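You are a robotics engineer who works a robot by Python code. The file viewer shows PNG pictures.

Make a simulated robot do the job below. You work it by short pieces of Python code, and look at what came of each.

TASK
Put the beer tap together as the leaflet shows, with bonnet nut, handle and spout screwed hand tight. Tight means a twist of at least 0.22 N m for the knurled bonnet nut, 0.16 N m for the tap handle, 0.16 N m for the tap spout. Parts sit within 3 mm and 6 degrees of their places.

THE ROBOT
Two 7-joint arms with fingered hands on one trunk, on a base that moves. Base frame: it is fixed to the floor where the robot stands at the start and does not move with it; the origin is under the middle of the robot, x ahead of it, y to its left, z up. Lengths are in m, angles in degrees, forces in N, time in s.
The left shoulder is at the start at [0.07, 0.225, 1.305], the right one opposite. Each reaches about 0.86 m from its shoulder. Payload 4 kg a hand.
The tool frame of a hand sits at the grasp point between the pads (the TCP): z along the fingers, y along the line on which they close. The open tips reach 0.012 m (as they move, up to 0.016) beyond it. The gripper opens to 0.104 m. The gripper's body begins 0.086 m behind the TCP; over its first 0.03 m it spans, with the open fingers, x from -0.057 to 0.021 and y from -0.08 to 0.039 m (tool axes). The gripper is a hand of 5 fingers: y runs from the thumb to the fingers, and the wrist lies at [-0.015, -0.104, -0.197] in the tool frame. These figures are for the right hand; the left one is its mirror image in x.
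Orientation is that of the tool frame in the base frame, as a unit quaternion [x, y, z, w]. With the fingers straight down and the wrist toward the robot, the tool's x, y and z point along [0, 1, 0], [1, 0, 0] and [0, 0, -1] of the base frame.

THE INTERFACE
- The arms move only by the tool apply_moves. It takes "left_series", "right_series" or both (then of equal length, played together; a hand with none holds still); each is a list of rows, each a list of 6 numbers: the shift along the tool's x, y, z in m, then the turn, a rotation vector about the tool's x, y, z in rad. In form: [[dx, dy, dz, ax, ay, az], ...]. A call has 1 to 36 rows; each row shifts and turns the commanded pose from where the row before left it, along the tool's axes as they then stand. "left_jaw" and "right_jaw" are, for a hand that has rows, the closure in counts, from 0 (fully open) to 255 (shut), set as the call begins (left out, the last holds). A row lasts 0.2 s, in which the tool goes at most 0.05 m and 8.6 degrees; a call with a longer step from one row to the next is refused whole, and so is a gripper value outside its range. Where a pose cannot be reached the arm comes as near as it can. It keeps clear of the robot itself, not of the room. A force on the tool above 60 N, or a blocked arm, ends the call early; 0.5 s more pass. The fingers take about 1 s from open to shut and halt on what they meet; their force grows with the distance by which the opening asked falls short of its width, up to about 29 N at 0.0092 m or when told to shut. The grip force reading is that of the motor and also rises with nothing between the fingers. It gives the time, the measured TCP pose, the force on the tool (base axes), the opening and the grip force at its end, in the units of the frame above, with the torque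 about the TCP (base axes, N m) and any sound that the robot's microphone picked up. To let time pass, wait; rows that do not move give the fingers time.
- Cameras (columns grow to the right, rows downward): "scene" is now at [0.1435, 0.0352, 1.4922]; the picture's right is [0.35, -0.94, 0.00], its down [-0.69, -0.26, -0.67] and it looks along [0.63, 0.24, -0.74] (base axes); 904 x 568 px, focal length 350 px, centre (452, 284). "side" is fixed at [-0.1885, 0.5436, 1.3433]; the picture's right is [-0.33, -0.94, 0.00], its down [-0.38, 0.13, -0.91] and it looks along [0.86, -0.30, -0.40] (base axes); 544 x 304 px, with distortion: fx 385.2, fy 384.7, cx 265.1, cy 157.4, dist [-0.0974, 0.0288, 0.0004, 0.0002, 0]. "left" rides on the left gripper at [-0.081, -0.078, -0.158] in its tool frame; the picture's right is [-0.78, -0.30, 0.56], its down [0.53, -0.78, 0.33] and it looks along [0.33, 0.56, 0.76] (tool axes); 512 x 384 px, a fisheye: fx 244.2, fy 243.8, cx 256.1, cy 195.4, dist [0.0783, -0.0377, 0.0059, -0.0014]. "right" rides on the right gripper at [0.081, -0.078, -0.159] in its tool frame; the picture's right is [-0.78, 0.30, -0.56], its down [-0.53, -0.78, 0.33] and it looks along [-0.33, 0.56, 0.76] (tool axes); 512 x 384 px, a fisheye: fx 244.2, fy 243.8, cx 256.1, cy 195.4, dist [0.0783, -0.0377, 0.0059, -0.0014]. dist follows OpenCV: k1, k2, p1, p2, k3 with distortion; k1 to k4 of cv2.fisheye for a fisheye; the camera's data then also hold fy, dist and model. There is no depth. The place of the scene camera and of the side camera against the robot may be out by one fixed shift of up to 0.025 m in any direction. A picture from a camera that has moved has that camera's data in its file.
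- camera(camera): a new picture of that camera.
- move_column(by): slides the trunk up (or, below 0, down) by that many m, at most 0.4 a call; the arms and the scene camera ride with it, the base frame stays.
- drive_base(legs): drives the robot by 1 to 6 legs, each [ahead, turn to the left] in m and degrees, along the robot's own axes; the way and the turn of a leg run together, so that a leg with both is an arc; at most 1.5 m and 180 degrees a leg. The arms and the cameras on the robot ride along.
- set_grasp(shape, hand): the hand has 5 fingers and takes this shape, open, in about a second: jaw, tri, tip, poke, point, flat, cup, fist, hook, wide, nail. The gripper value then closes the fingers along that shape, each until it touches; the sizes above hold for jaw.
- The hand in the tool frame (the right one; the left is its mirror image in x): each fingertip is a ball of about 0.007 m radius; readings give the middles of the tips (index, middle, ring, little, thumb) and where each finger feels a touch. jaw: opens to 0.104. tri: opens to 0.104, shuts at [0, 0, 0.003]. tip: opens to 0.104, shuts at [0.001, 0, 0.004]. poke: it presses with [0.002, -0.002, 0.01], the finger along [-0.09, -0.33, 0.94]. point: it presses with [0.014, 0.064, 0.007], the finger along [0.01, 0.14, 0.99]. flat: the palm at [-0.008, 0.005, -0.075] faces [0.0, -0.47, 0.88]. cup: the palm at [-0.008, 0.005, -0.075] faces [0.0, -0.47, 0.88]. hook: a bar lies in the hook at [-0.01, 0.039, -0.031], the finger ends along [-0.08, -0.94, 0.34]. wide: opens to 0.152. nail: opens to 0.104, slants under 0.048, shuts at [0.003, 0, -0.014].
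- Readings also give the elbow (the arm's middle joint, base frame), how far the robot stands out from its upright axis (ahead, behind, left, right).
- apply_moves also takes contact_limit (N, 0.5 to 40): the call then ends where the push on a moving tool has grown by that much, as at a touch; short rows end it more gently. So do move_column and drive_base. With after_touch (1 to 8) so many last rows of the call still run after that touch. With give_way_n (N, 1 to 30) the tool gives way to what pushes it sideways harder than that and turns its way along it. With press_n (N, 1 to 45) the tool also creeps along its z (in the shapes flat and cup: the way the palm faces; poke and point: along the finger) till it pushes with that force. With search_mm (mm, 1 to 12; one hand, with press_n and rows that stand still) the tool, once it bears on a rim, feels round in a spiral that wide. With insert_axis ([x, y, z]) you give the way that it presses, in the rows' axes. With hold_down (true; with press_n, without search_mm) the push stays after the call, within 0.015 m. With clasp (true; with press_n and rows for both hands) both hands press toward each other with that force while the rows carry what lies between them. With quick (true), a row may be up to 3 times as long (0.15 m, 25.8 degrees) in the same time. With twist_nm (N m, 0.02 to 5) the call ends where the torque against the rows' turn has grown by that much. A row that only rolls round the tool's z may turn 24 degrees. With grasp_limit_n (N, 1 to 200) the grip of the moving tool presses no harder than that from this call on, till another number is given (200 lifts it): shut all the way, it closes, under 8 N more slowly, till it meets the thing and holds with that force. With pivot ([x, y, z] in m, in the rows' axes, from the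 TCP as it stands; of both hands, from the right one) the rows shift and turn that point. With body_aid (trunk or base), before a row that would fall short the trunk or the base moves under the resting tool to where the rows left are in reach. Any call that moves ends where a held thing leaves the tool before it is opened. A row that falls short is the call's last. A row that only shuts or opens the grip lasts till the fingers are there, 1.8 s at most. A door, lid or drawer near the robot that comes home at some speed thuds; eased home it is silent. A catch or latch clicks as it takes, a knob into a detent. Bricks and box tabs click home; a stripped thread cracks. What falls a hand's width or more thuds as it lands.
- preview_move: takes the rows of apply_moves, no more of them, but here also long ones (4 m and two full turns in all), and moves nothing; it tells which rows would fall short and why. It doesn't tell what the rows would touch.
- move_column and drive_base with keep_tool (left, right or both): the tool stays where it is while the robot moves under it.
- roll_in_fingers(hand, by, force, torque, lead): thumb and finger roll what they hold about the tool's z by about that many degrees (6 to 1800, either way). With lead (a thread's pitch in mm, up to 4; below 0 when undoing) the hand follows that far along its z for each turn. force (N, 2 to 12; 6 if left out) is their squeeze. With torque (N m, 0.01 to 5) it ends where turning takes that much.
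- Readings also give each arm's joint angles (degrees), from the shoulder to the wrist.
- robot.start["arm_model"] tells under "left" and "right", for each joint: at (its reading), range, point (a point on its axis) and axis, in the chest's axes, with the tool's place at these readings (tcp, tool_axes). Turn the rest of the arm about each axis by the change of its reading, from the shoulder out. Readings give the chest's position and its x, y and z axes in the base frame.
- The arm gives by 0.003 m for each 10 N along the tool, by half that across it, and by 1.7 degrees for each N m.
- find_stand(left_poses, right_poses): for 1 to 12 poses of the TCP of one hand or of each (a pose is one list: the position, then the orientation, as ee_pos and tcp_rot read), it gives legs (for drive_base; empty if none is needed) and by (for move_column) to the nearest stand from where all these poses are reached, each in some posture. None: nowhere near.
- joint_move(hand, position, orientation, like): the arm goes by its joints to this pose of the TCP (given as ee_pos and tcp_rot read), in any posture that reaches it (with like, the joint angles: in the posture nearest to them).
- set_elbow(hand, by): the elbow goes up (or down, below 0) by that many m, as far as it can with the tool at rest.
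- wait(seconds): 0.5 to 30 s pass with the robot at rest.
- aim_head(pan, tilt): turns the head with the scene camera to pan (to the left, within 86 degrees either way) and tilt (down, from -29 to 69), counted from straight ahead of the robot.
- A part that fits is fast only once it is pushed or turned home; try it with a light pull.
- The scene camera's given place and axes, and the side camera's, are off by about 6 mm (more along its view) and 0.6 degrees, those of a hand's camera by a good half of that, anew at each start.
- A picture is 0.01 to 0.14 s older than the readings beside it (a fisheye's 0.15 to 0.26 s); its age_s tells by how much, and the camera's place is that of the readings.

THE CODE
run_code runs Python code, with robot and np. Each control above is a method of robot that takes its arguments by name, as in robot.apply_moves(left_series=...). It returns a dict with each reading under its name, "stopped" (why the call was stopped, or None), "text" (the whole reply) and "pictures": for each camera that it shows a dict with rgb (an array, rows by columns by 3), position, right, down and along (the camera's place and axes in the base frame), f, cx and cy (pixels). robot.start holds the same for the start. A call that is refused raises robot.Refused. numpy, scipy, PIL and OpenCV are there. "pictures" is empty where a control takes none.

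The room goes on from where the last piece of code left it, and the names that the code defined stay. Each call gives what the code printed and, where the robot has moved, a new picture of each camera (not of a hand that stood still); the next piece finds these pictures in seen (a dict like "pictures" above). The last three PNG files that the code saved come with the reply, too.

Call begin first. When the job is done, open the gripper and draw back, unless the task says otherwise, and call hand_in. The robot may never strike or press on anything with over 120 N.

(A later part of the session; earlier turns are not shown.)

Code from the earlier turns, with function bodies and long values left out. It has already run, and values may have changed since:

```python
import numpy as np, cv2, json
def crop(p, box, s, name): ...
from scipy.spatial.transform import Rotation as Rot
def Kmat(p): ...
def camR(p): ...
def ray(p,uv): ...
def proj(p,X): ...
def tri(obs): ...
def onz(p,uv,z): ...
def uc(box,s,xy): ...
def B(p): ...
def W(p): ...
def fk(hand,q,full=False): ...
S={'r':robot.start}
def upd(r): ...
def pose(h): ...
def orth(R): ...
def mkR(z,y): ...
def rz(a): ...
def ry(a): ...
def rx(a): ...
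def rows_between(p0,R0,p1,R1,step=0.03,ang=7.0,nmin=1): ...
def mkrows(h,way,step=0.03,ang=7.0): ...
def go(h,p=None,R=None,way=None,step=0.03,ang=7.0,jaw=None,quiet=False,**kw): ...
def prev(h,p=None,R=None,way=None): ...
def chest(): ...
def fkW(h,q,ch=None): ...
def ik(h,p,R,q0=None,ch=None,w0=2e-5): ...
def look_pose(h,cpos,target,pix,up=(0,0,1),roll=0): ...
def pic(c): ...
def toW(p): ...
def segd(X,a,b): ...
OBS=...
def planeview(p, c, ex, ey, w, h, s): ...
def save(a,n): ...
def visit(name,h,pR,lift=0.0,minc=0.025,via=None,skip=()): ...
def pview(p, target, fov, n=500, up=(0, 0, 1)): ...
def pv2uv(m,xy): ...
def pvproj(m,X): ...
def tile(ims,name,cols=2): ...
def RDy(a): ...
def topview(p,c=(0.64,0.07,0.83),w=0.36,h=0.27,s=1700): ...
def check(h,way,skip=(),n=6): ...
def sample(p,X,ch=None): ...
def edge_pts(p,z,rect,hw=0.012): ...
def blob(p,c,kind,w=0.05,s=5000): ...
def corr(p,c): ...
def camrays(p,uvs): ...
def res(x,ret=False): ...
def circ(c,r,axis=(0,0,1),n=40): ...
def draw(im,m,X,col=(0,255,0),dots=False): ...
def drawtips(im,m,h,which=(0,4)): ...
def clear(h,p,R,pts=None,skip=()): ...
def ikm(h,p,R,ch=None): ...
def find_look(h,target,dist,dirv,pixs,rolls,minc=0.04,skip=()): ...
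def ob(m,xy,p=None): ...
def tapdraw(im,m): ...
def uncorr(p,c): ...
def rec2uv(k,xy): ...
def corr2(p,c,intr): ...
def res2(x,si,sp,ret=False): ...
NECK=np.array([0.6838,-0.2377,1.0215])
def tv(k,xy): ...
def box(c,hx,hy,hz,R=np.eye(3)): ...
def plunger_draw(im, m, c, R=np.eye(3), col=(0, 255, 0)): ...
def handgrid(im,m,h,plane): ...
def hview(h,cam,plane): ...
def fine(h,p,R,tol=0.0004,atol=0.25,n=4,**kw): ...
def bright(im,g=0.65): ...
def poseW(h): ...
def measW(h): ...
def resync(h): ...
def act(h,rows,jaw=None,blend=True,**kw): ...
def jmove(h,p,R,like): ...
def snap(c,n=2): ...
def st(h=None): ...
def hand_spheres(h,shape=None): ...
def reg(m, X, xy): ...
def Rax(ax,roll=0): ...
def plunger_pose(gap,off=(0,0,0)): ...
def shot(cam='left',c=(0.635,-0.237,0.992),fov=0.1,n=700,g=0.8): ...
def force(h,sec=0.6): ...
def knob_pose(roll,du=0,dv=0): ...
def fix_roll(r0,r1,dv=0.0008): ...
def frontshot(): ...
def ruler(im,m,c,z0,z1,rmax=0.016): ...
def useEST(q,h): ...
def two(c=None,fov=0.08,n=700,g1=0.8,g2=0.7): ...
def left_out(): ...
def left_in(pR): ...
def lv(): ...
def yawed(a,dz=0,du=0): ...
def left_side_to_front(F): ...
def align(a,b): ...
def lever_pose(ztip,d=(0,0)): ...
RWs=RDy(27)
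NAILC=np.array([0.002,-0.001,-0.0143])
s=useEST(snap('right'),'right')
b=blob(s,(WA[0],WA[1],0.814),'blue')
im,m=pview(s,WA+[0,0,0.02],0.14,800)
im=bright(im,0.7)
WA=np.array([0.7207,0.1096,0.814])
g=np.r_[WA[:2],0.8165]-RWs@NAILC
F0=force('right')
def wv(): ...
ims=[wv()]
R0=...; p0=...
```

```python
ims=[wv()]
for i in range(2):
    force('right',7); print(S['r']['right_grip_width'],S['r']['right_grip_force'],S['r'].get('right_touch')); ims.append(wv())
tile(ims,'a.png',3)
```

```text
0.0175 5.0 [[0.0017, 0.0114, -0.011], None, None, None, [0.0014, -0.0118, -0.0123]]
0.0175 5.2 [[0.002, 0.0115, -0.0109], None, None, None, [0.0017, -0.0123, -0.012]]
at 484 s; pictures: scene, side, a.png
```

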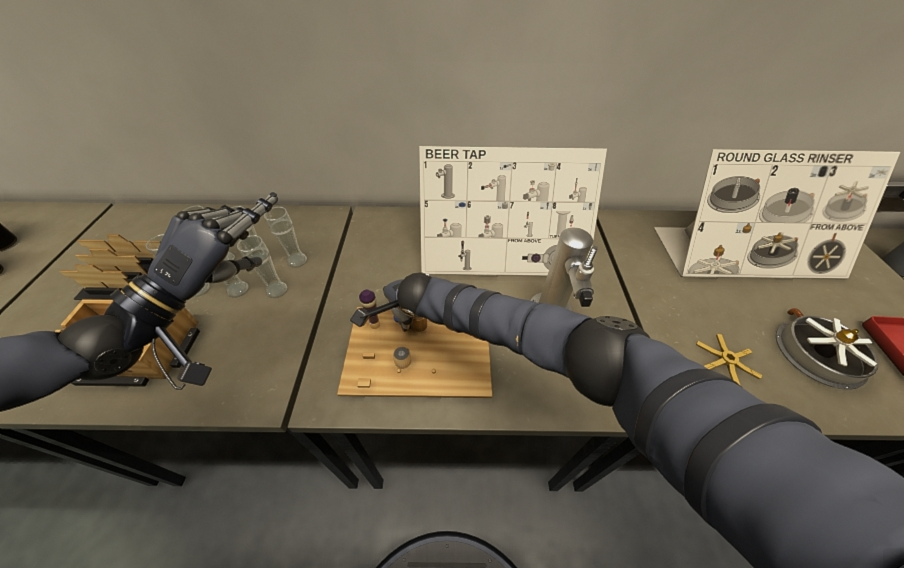

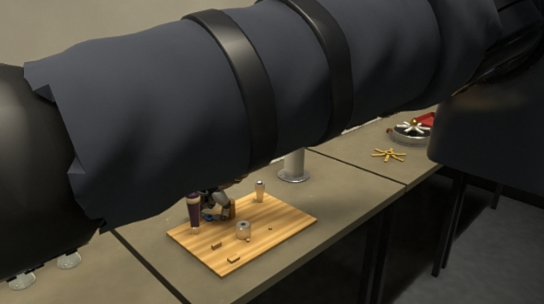

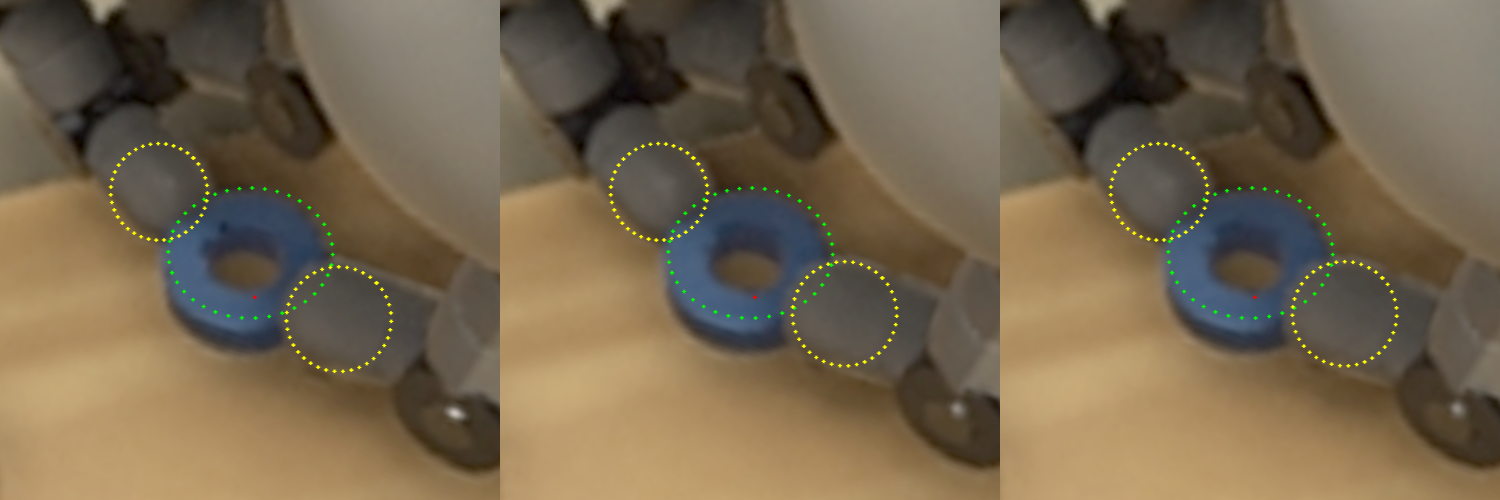

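```python
p0,R0=poseW('right'); HW=np.array([0.002,-0.0005,-0.0085])
go('right',p0+[0,0,0.15],R0,step=0.008,quiet=True)
STOP=np.array([0.6838,-0.2377,1.0735])
hover=STOP+[0,0,0.013]-R0@HW
way=[((0.69,-0.03,1.08),R0),(hover+[0,0.03,0.03],R0),(hover+[0,0,0.02],R0),(hover,R0)]
if check('right',way,skip=('stem',))>0.02 and S['r']['right_grip_width']>0.016: go('right',way=way,step=0.012)
SIDE4=look_pose('left',(0.645,-0.045,1.065),NECK+[0,0,0.04],(425,120),roll=50)
left_in(SIDE4)
a,ma,b,mb=two(STOP+[0,0,-0.003],fov=0.09,n=750,g1=0.7,g2=0.65)
ruler(a,ma,NECK,1.03,1.10,0.025); draw(b,mb,circ(STOP,0.0045),(255,0,0),True); tile([a,b],'a.png'); st('right')
```

```text
clearance {'neck': 0.042, 'column': 0.044, 'faucet': 0.06, 'knob': 0.065} reach ok
right est [ 0.6842 -0.2407  1.0756] meas-est [-0.7 -0.5 -0.8] z [ 0.002 -0.002 -1.   ] y [0.89  0.455 0.001] F [ 0.5 -0.7 -0.2] M [0.008 0.018 0.06 ] w 0.0169 gf 5.0 q [ 68  59 -68 106  68 -60  19]
  t 496.6 stopped None {'right_touch': [[0.0016, 0.0114, -0.0096], None, None, None, [0.0014, -0.0124, -0.0087]], "right joints allow a turn about the tool's z of": [160.0, -170.0]}
clearance {'other': 0.075, 'column': 0.091, 'faucet': 0.121, 'handle': 0.14} reach ok
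right est [ 0.6842 -0.2407  1.0756] meas-est [-0.5  0.4 -0.3] z [ 0.002 -0.002 -1.   ] y [0.89  0.455 0.001] F [ 0.1 -0.6 -0.1] M [ 0.001 -0.022 -0.02 ] w 0.0176 gf 4.7 q [ 70  60 -70 106  70 -59  19]
  t 501.0 stopped None {'left_mean force': [0.29, 0.16, 0.02], 'right_mean force': [-0.41, 0.01, -0.02], 'right_touch': [[0.0012, 0.0105, -0.0087], None, None, None, [0.0002, -0.0136, -0.0091]]}
at 501 s; pictures: scene, right, left, side, a.png
```

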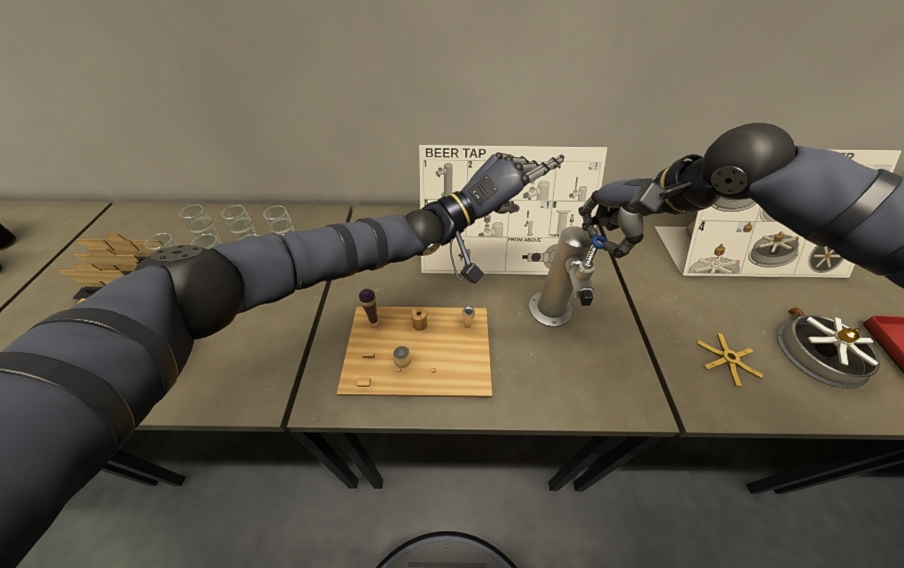

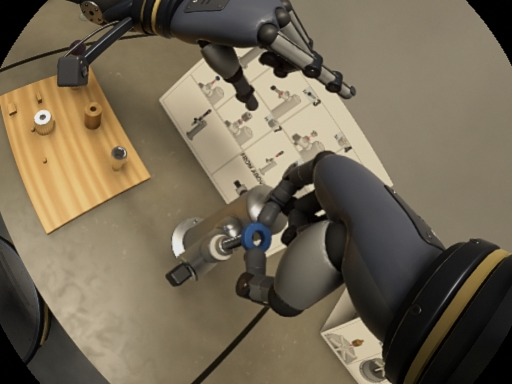

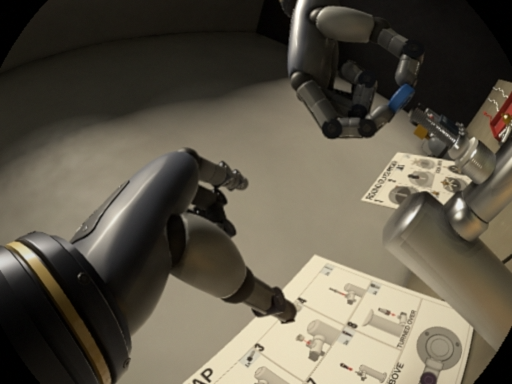

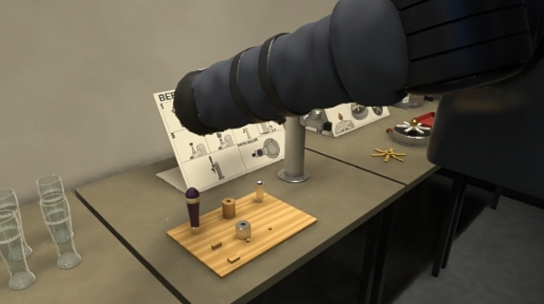

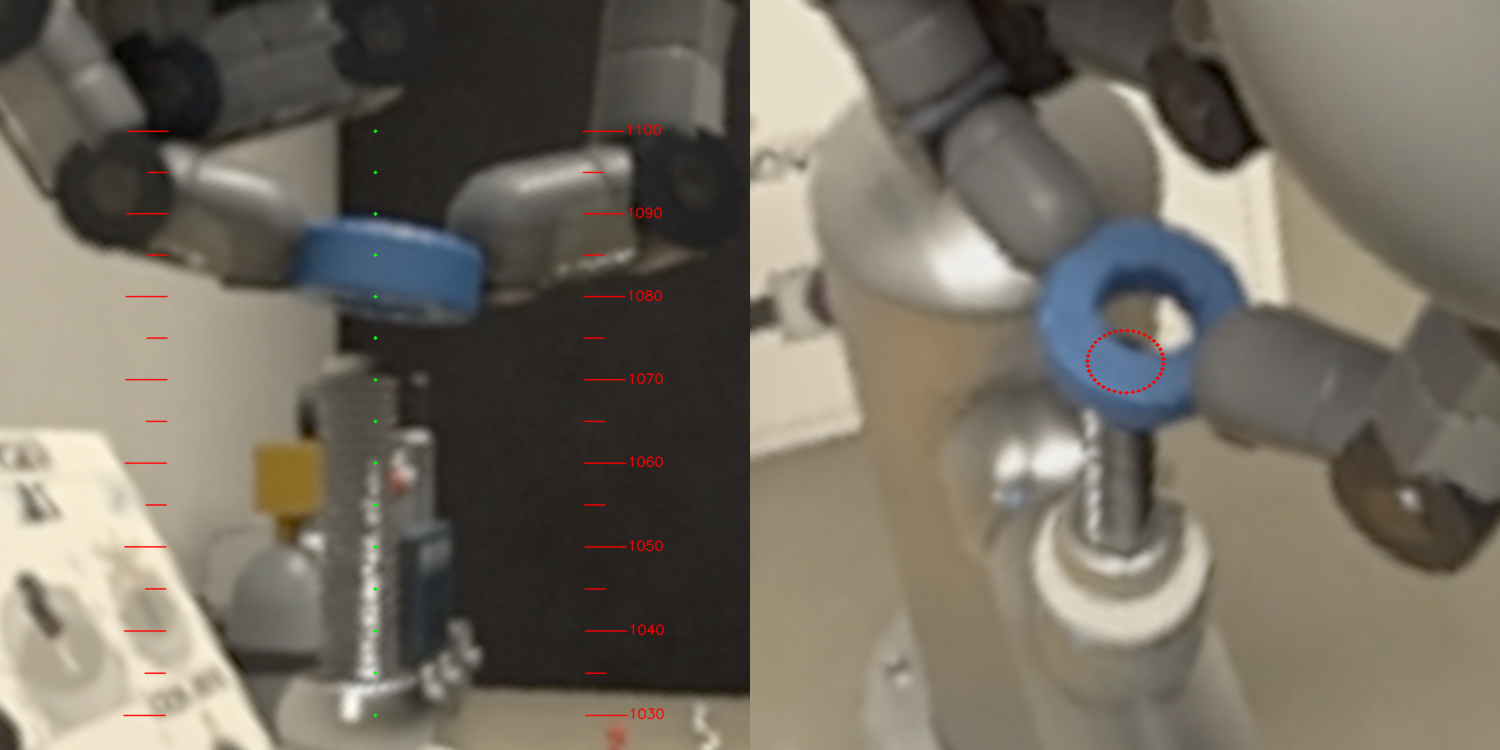

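```python
def axis_at(obs,z):
    # obs: per view (m,xy1,xy2) two picks on an axis; returns the point of that axis at height z
    A=[];b=[]
    for m,x1,x2 in obs:
        o,d1=ray(m[0],pv2uv(m,x1)); _,d2=ray(m[0],pv2uv(m,x2)); n=np.cross(d1,d2); n/=np.linalg.norm(n); A.append(n[:2]); b.append(n@o-n[2]*z)
    return np.r_[np.linalg.lstsq(np.array(A),np.array(b),rcond=None)[0],z]
Xw,e=tri([ob(ma,(390,270)),ob(mb,(395,322))]); print(Xw,e)
Xs=axis_at([(ma,(358,390),(360,680)),(mb,(368,440),(372,565))],1.073); print(Xs, axis_at([(ma,(358,390),(360,680)),(mb,(368,440),(372,565))],1.035))
p0,R0=poseW('right'); HW=R0.T@(Xw-p0); R1=Rot.from_rotvec(np.radians(6.5)*np.array([-0.2,0.98,0])).as_matrix()@R0
tgt=Xs+[0,0,0.0075]
go('right',tgt-R1@HW,R1,step=0.002,ang=2); F0=force('right')
a,ma,b,mb=two(STOP+[0,0,-0.008],fov=0.08,n=750,g1=0.7,g2=0.65); tile([a,b],'a.png')
```

```text
[ 0.6821 -0.2394  1.0831] [0.2, 0.2]
[ 0.6858 -0.2371  1.073 ] [ 0.6856 -0.2376  1.035 ]
right est [ 0.6871 -0.2385  1.0726] meas-est [ 0.2  0.3 -0.5] z [-0.108 -0.023 -0.994] y [ 0.885  0.454 -0.107] F [-0.3 -0.3  0.8] M [-0.032  0.026  0.02 ] w 0.0176 gf 4.7 q [ 72  56 -71 100  74 -66  17]
  t 502.2 stopped None {'right_touch': [[-0.0006, 0.0104, -0.0091], None, None, None, [0.0017, -0.0132, -0.0087]], "right joints allow a turn about the tool's z of": [180.0, -160.0]}
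at 503 s; pictures: scene, right, side, a.png
```

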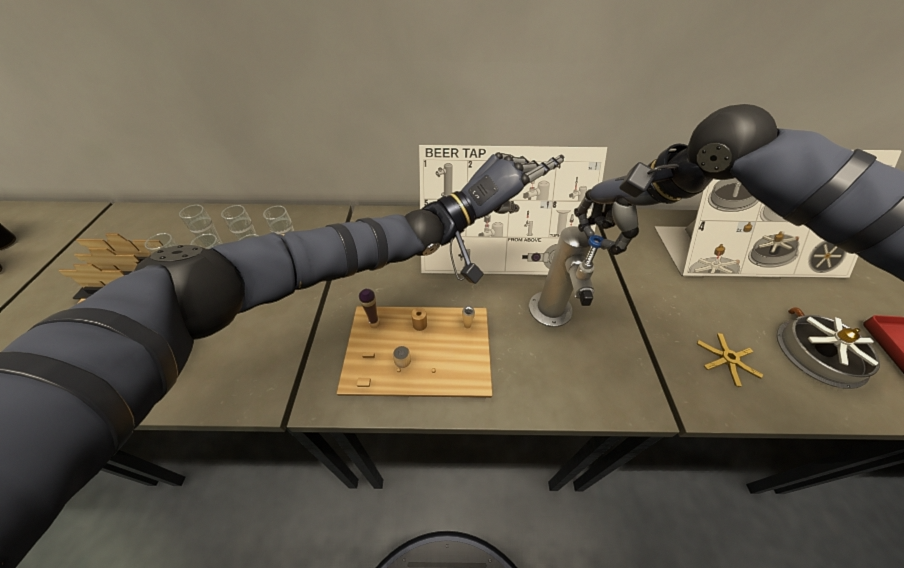

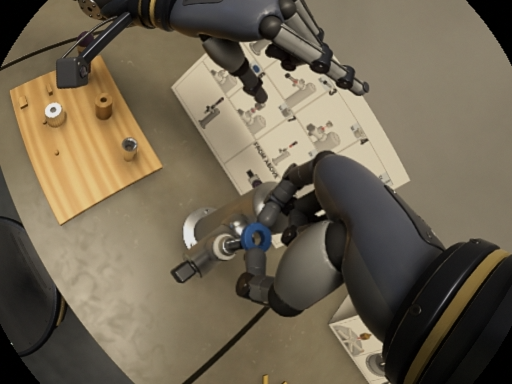

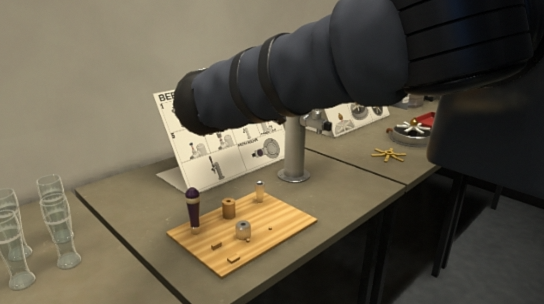

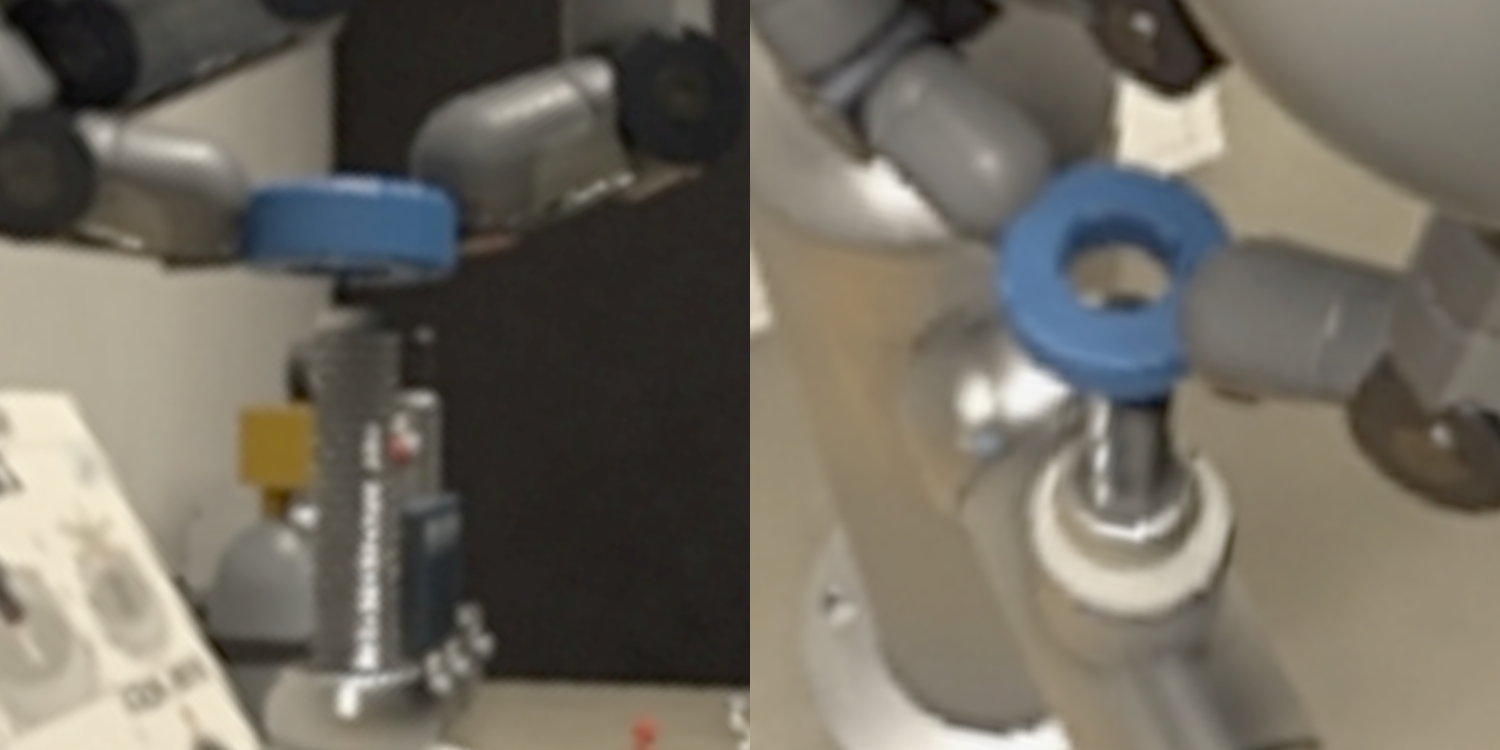

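```python
Xw,e=tri([ob(ma,(351,228)),ob(mb,(368,277))]); Xs=axis_at([(ma,(356,350),(359,660)),(mb,(378,410),(382,530))],1.073); print(Xw,e,Xs)
p0,R0=poseW('right'); d=Xs-Xw; d[2]=0; p1=p0+d
go('right',p1,R0,quiet=True)
for dz in (0.006,0.012,0.018,0.023):
    p=p1-[0,0,dz]; r=go('right',p,R0,step=0.001,contact_limit=1.5,quiet=True)
    print(dz,r['stopped'] and 'STOP',(force('right')-F0).round(2),S['r']['right_grip_width'])
    if r['stopped']: break
a,ma,b,mb=two(STOP+[0,0,-0.015],fov=0.08,n=700,g1=0.7,g2=0.65); tile([a,b],'a.png')
```

```text
[ 0.6865 -0.2382  1.0813] [0.0, 0.0] [ 0.6861 -0.2388  1.073 ]
0.006 None [-0.22  0.15  0.54] 0.0166
0.012 None [-0.17  0.04  0.69] 0.0169
0.018 None [-0.59 -0.13  0.79] 0.0169
0.023 None [ 0.1  -0.06  1.05] 0.0169
at 512 s; pictures: scene, right, side, a.png
```

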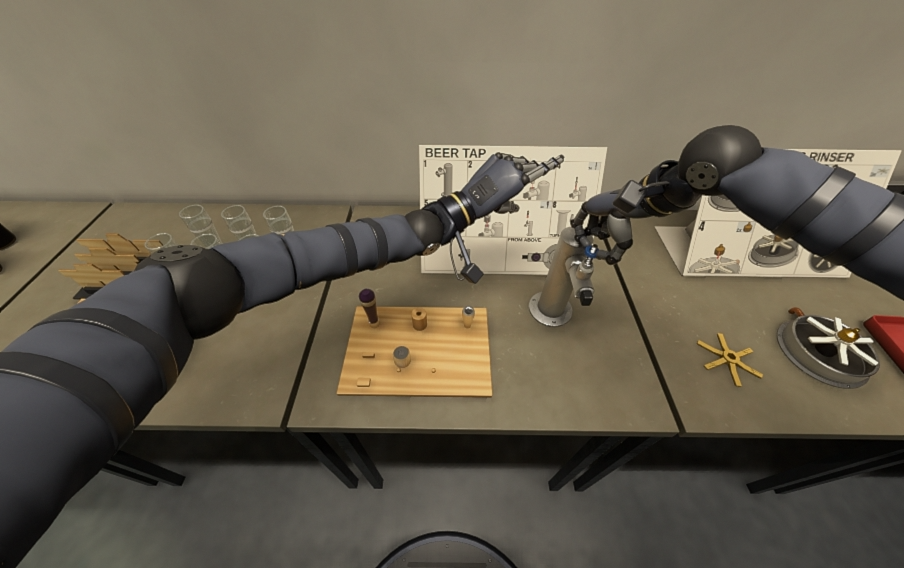

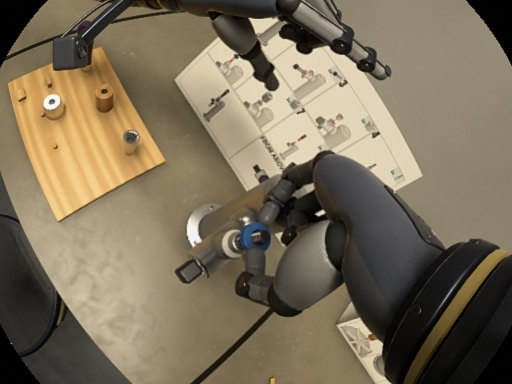

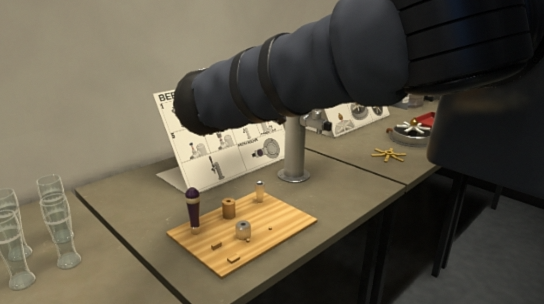

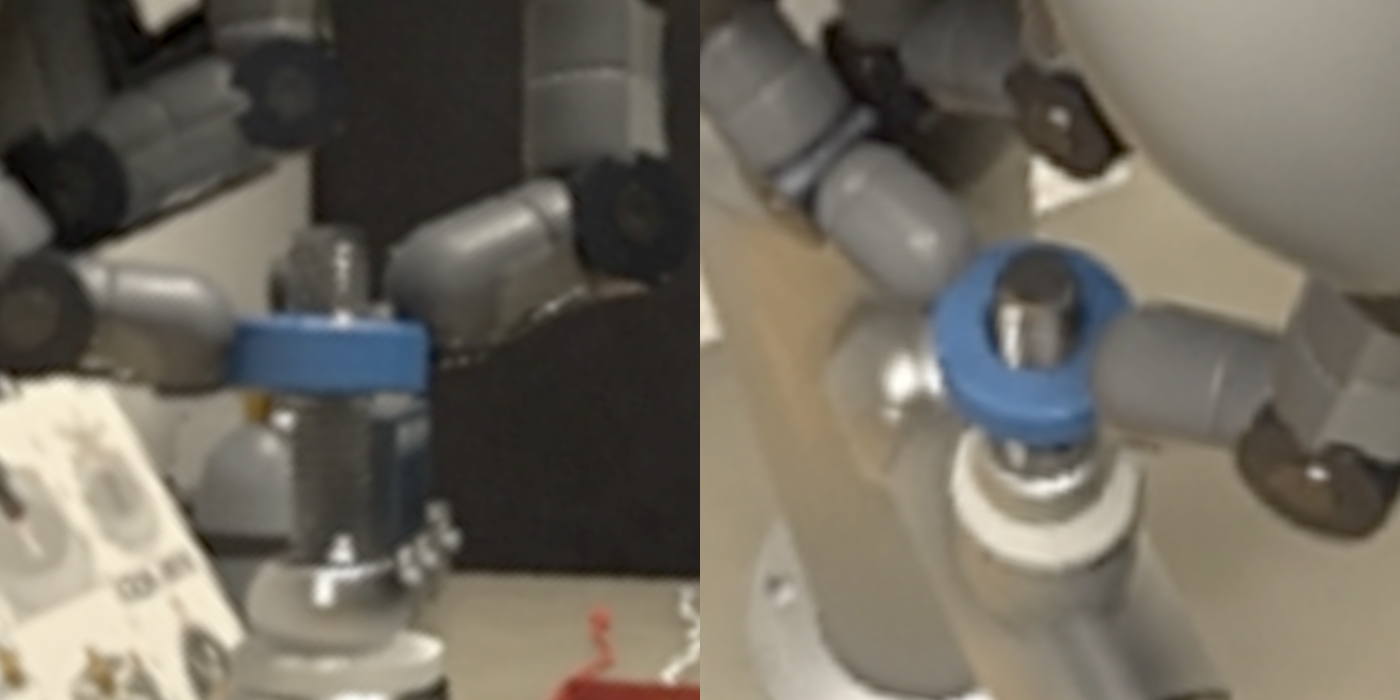

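```python
p=p1-[0,0,0.030]; r=go('right',p,R0,step=0.001,contact_limit=1.5,quiet=True); print(r['stopped'],(force('right')-F0).round(2))
r=act('right',[[0]*6],jaw=168); print([l for l in r['text'].split('\n') if 'sound' in l or 'hear' in l])
p0,R0=poseW('right'); go('right',p0+[0,0,0.05],R0,step=0.006); force('right')
a,ma,b,mb=two(NECK+[0,0,0.02],fov=0.09,n=700,g1=0.7,g2=0.7); ruler(a,ma,NECK,1.0,1.08,0.02); tile([a,b],'a.png')
```

```text
None [-0.09 -0.03  0.54]
[]
right est [ 0.6863 -0.2389  1.0925] meas-est [-0.8  0.6 -0.6] z [-0.111 -0.022 -0.994] y [ 0.885  0.453 -0.108] F [-0.  -0.3  0. ] M [-0.019  0.031  0.01 ] w 0.0357 gf 0.0 q [ 74  56 -69 100  76 -69  17]
  t 518.0 stopped None {"right joints allow a turn about the tool's z of": [180.0, -150.0]}
at 519 s; pictures: scene, right, side, a.png
```

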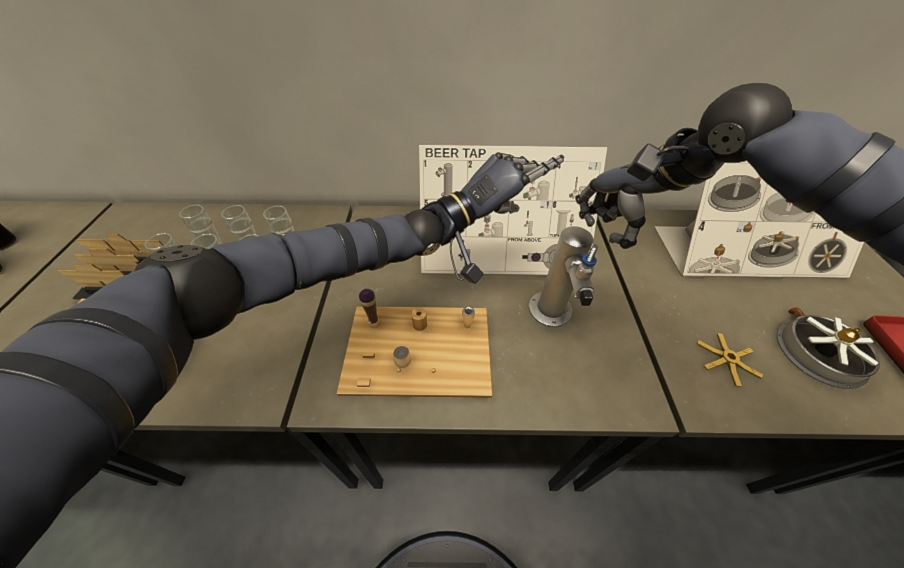

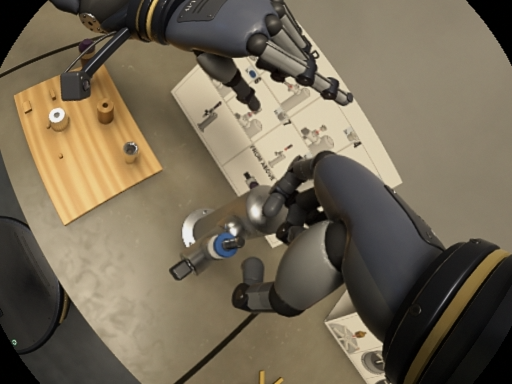

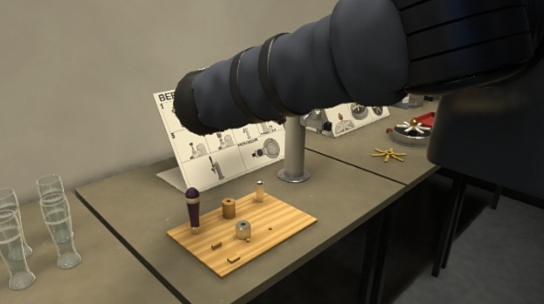

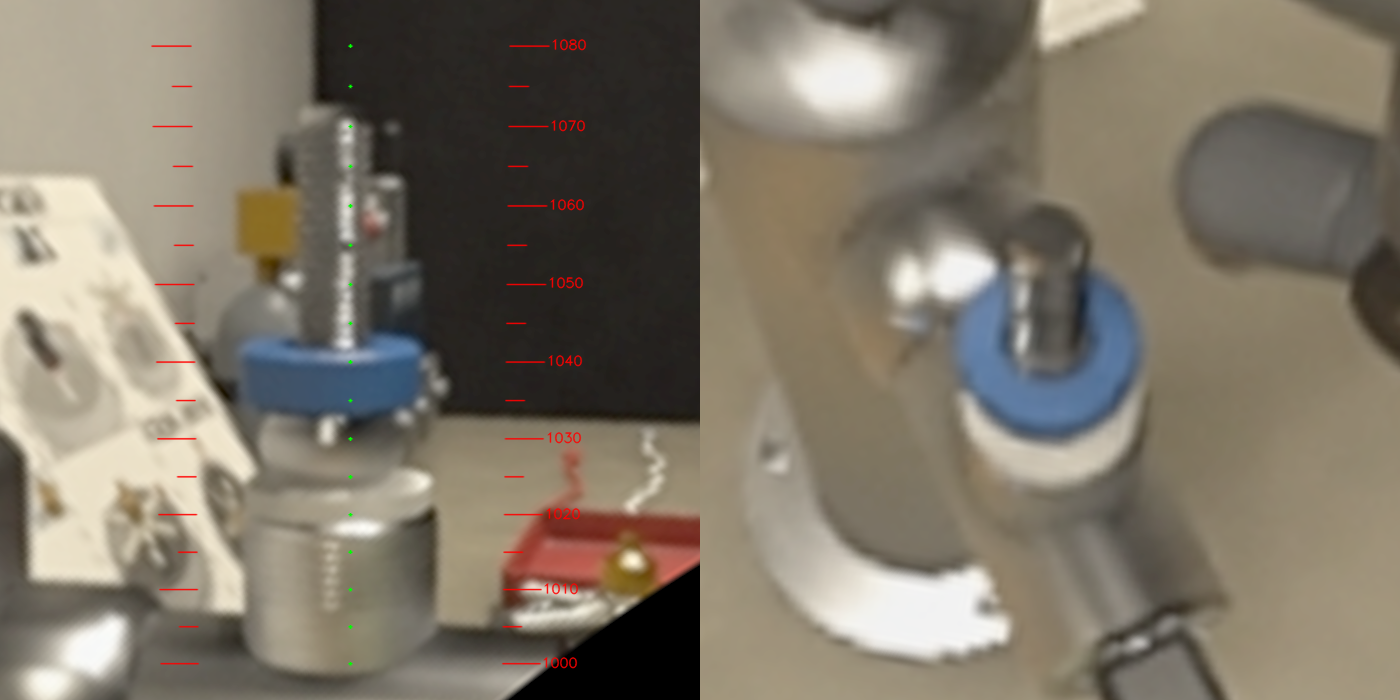

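```python
OBS['neck']=((0.684,-0.237,0.99),(0.684,-0.237,1.031),0.013)
left_out()
p0,R0=poseW('right'); go('right',p0+[-0.02,0.03,0.04],R0,quiet=True)
upd(robot.set_grasp(shape='tri',hand='right')); act('right',[[0]*6],jaw=132)
NUT=np.array([0.6181,0.0919,0.843]); RN=RDy(75)@rx(-1.5)
TRIC=np.array([-0.0005,-0.0005,0.0033])
g=NUT-[0,0,0.012]-RN@TRIC
print(clear('right',g,RN,skip=('nut',)))
way=[((0.62,-0.03,1.08),RN),(g+[0,0,0.12],RN),(g+[0,0,0.035],RN)]
if check('right',way,skip=('nut',))>0.015:
    go('right',way=way); force('right')
    r=go('right',g,RN,step=0.004,contact_limit=2); F0=force('right')
    def nv(c):
        im,m=pview(useEST(snap('right'),'right'),c-[0,0,0.012],0.09,650); im=bright(im,0.7); draw(im,m,circ(c,0.006),dots=True); draw(im,m,circ(c-[0,0,0.004],0.018),dots=True); draw(im,m,circ(c-[0,0,0.033],0.018),dots=True); drawtips(im,m,'right',(0,1,4)); return im
    save(nv(NUT),'a.png')
```

```text
clearance {'other': 0.068, 'column': 0.102, 'glasses': 0.129, 'faucet': 0.131} reach ok
{'table': 0.015, 'handle': 0.036, 'lever': 0.037, 'handle2': 0.04}
clearance {'handle': 0.039, 'handle2': 0.05, 'table': 0.05, 'lever': 0.064} reach ok
right est [0.6173 0.0929 0.8702] meas-est [-0.3  0.3  0.5] z [ 0.005  0.024 -1.   ] y [0.258 0.966 0.025] F [0.2 0.2 0.2] M [ 0.014 -0.018 -0.02 ] w 0.0498 gf 0.0 q [ 55  13 -83  77  67 -44 -16]
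  t 529.6 stopped None {"right joints allow a turn about the tool's z of": [110.0, -70.0]}
right est [0.6187 0.0933 0.8337] meas-est [ 1.4  1.2 -0.9] z [ 0.009  0.025 -1.   ] y [0.258 0.966 0.027] F [ 0.3  0.2 -0.7] M [ 0.008  0.018 -0.01 ] w 0.0498 gf 0.1 q [ 52  11 -83  71  68 -40 -21]
  t 532.5 stopped None {"right joints allow a turn about the tool's z of": [100.0, -60.0]}
at 533 s; pictures: scene, right, left, side, a.png
```

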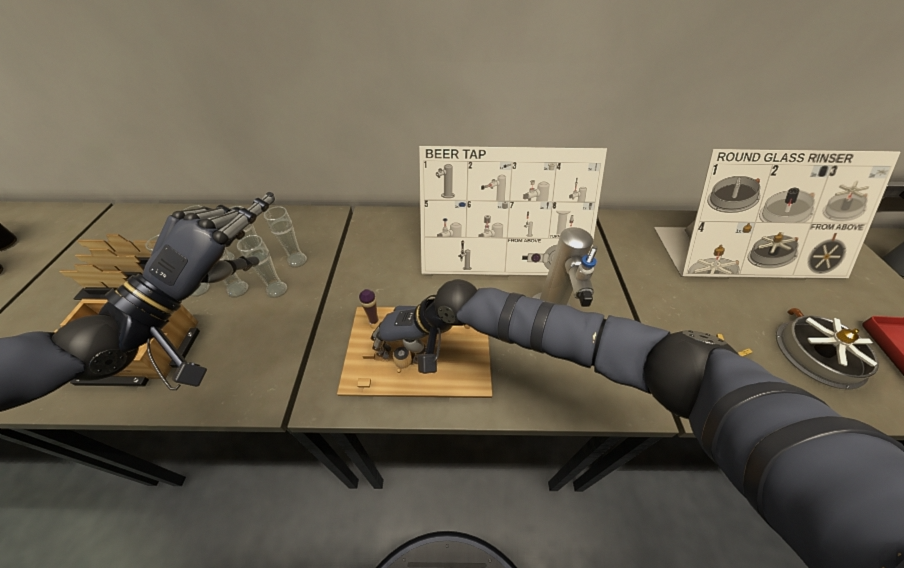

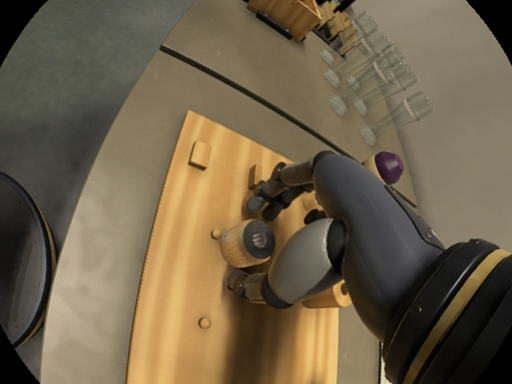

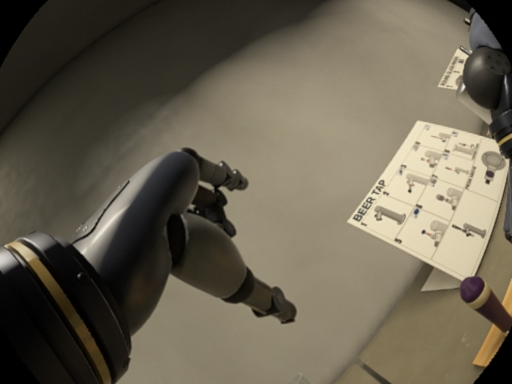

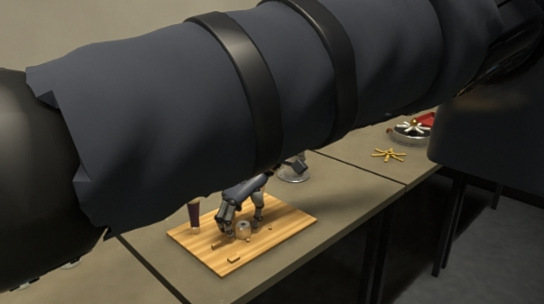

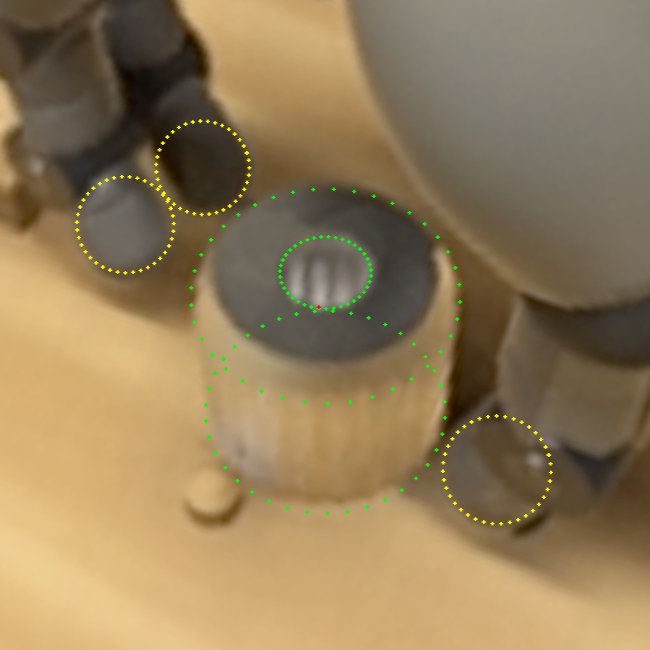

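```python
act('right',[[0]*6],jaw=255,grasp_limit_n=15); print((force('right')-F0).round(2)); st('right'); print(S['r']['right_fingertips']); w0=S['r']['right_grip_width']
p0,R0=poseW('right'); HN=R0.T@(NUT-p0)
go('right',p0+[0,0,0.02],R0,step=0.004,quiet=True); print((force('right',1)-F0).round(2),S['r']['right_grip_width'])
ims=[nv(NUT+[0,0,0.02])]
assert abs(S['r']['right_grip_width']-w0)<0.002
del OBS['nut']
RN2=rz(15)@R0
hover=STOP+[0,0,0.033+0.008]-RN2@HN
way=[(p0+[0,-0.01,0.15],R0),((0.66,-0.12,1.135),RN2),(hover+[0,0,0.02],RN2),(hover,RN2)]
if check('right',way)>0.02: go('right',way=way,step=0.015)
left_in(SIDE4)
a,ma,b,mb=two(STOP+[0,0,0.005],fov=0.11,n=750,g1=0.7,g2=0.65)
ruler(a,ma,NECK,1.03,1.12,0.028); draw(b,mb,circ(STOP,0.0045),(255,0,0),True); tile([a,b],'a.png'); st('right')
```

```text
[-0.2  -0.58  0.01]
right est [0.6187 0.0933 0.8337] meas-est [ 1.5  1.1 -0.8] z [ 0.009  0.025 -1.   ] y [0.258 0.966 0.027] F [ 0.5 -0.4 -0.6] M [ 0.017  0.036 -0.01 ] w 0.0275 gf 11.0 q [ 52  11 -83  71  68 -40 -21]
  t 535.0 stopped None {'left_mean force': [-0.1, 0.03, 0.21], 'right_mean force': [0.07, -0.1, 0.32], 'right_touch': [[0.0081, 0.0155, 0.0035], [-0.0064, 0.0142, 0.0031], None, None, [0.0024, -0.0182, 0.0031]]}
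[[0.0082, 0.0195, 0.0034], [-0.008, 0.0196, 0.0037], [-0.0249, -0.0066, -0.063], [-0.036, -0.0071, -0.0681], [-0.0009, -0.0233, 0.0034]]
[-0.26 -0.31 -1.11] 0.0269
clearance {'stem': 0.025, 'handle': 0.041, 'handle2': 0.053, 'neck': 0.053} reach ok
right est [ 0.6831 -0.2374  1.1058] meas-est [-1.3  0.3  0.5] z [ 0.004  0.026 -1.   ] y [0.002 1.    0.026] F [ 0.5  0.4 -2. ] M [-0.005  0.013  0.02 ] w 0.025 gf 14.3 q [ 72  48 -62  78 110 -84 -63]
  t 545.8 stopped None {'right_touch': [[0.0087, 0.0155, 0.0045], [-0.0066, 0.0141, 0.0044], None, None, [0.0014, -0.018, 0.0029]], "right joints allow a turn about the tool's z of": [220.0, -110.0]}
clearance {'other': 0.048, 'column': 0.091, 'faucet': 0.121, 'handle': 0.14} reach ok
right est [ 0.6831 -0.2374  1.1058] meas-est [-0.8  0.3 -0. ] z [ 0.004  0.026 -1.   ] y [0.002 1.    0.026] F [-1.2  0.2  0.3] M [ 0.018  0.014 -0.01 ] w 0.025 gf 14.6 q [ 72  48 -62  78 110 -84 -63]
  t 550.2 stopped None {'left_mean force': [0.03, -0.27, -0.12], 'right_mean force': [0.07, 0.01, -1.09], 'right_touch': [[0.0087, 0.0149, 0.0034], [-0.0068, 0.014, 0.0045], None, None, [0.0023, -0.0177, 0.0031]]}
at 550 s; pictures: scene, right, left, side, a.png
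```

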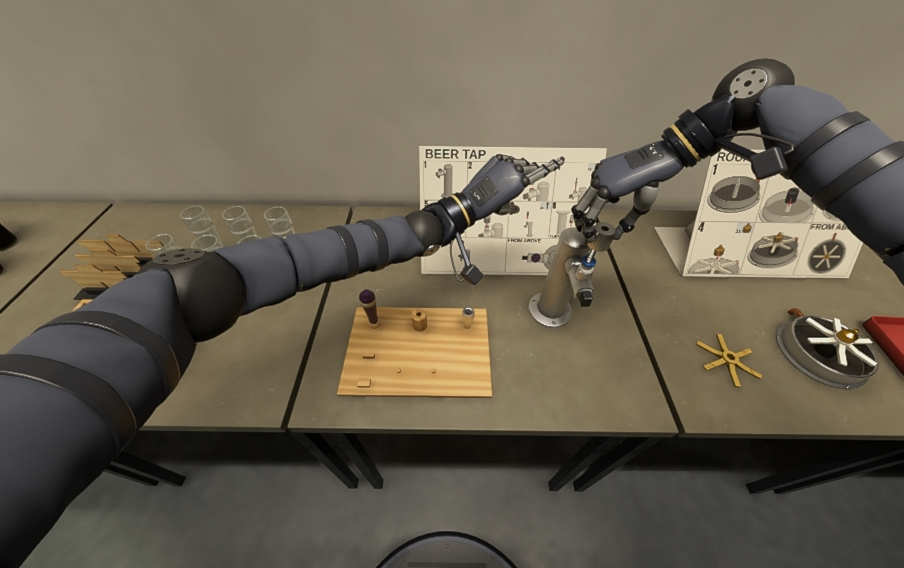

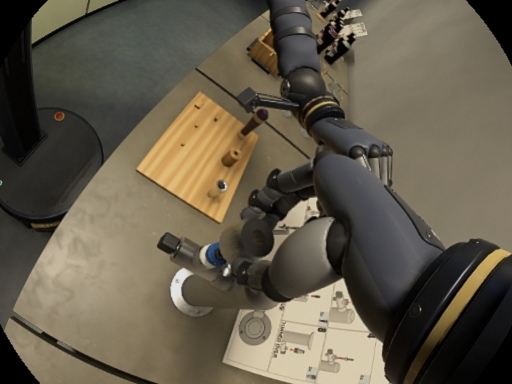

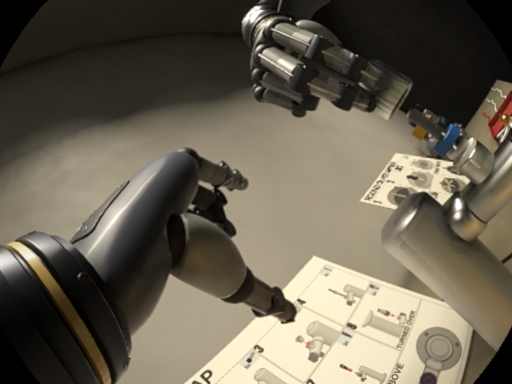

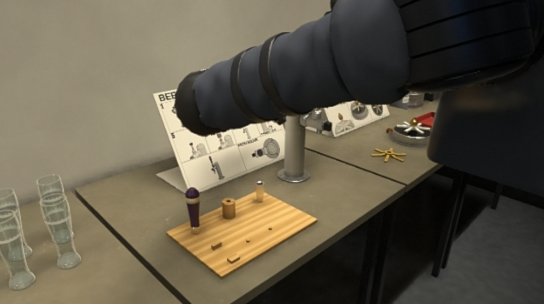

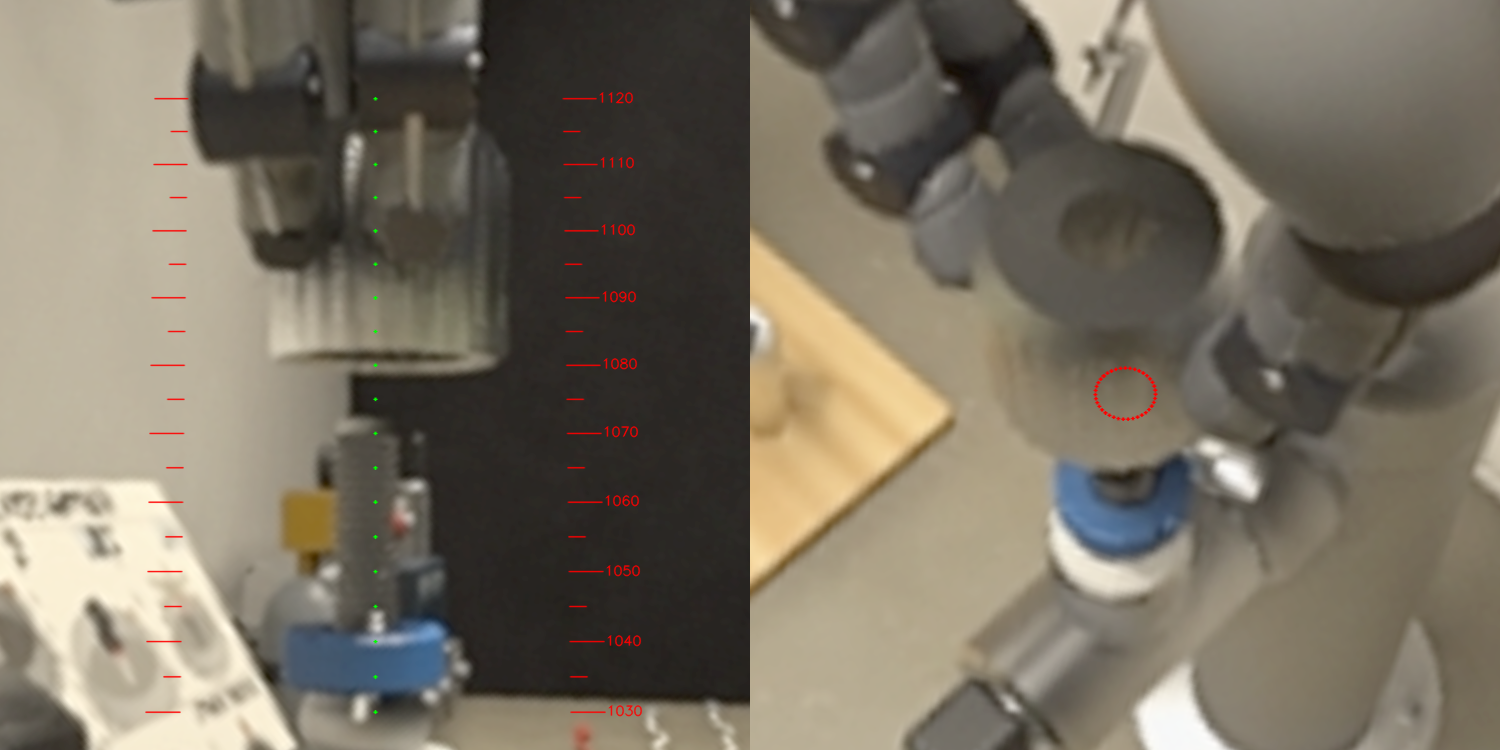

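```python
Xn,e=tri([ob(ma,(391,136)),ob(mb,(357,232))]); Xs=axis_at([(ma,(367,440),(367,700)),(mb,(373,480),(371,560))],1.045); print(Xn,e,Xs)
p0,R0=poseW('right'); R1=Rot.from_rotvec(np.radians(1.0)*np.array([-0.2,0.98,0])).as_matrix()@R0; HN=R0.T@(Xn-p0)
tgt=np.r_[Xs[:2],1.082]
r=go('right',np.r_[Xs[:2],Xn[2]]-R1@HN,R1,step=0.002,quiet=True); F0=force('right')
r=go('right',tgt-R1@HN,R1,step=0.002,contact_limit=2); print((force('right')-F0).round(2))
def nutdraw(im,m,c,col=(0,255,0)):
    draw(im,m,circ(c,0.0155),col,True); draw(im,m,circ(c,0.006),col,True); draw(im,m,circ(c-[0,0,0.033],0.0175),col,True)
a,ma,b,mb=two(NECK+[0,0,0.035],fov=0.09,n=750,g1=0.7,g2=0.6)
t,R=poseW('right')
for im,m in ((a,ma),(b,mb)): nutdraw(im,m,t+R@HN); draw(im,m,circ(np.r_[Xs[:2],1.0245],0.012),(255,0,0),True)
tile([a,b],'a.png')
```

```text
[ 0.6813 -0.2369  1.114 ] [0.1, 0.1] [ 0.6847 -0.2364  1.045 ]
right est [ 0.6868 -0.237   1.0733] meas-est [ 0.9 -0.3 -1.2] z [-0.014  0.023 -1.   ] y [0.003 1.    0.023] F [ 0.2  0.6 -0.8] M [-0.035 -0.028  0.02 ] w 0.0252 gf 15.4 q [ 69  46 -62  75 108 -82 -66]
  t 555.2 stopped None {'right_touch': [[0.0075, 0.0151, 0.0047], [-0.0072, 0.0154, 0.0042], None, None, [-0.0002, -0.0172, 0.0029]], "right joints allow a turn about the tool's z of": [220.0, -110.0]}
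[-0.36 -0.11 -0.01]
at 556 s; pictures: scene, right, side, a.png
```

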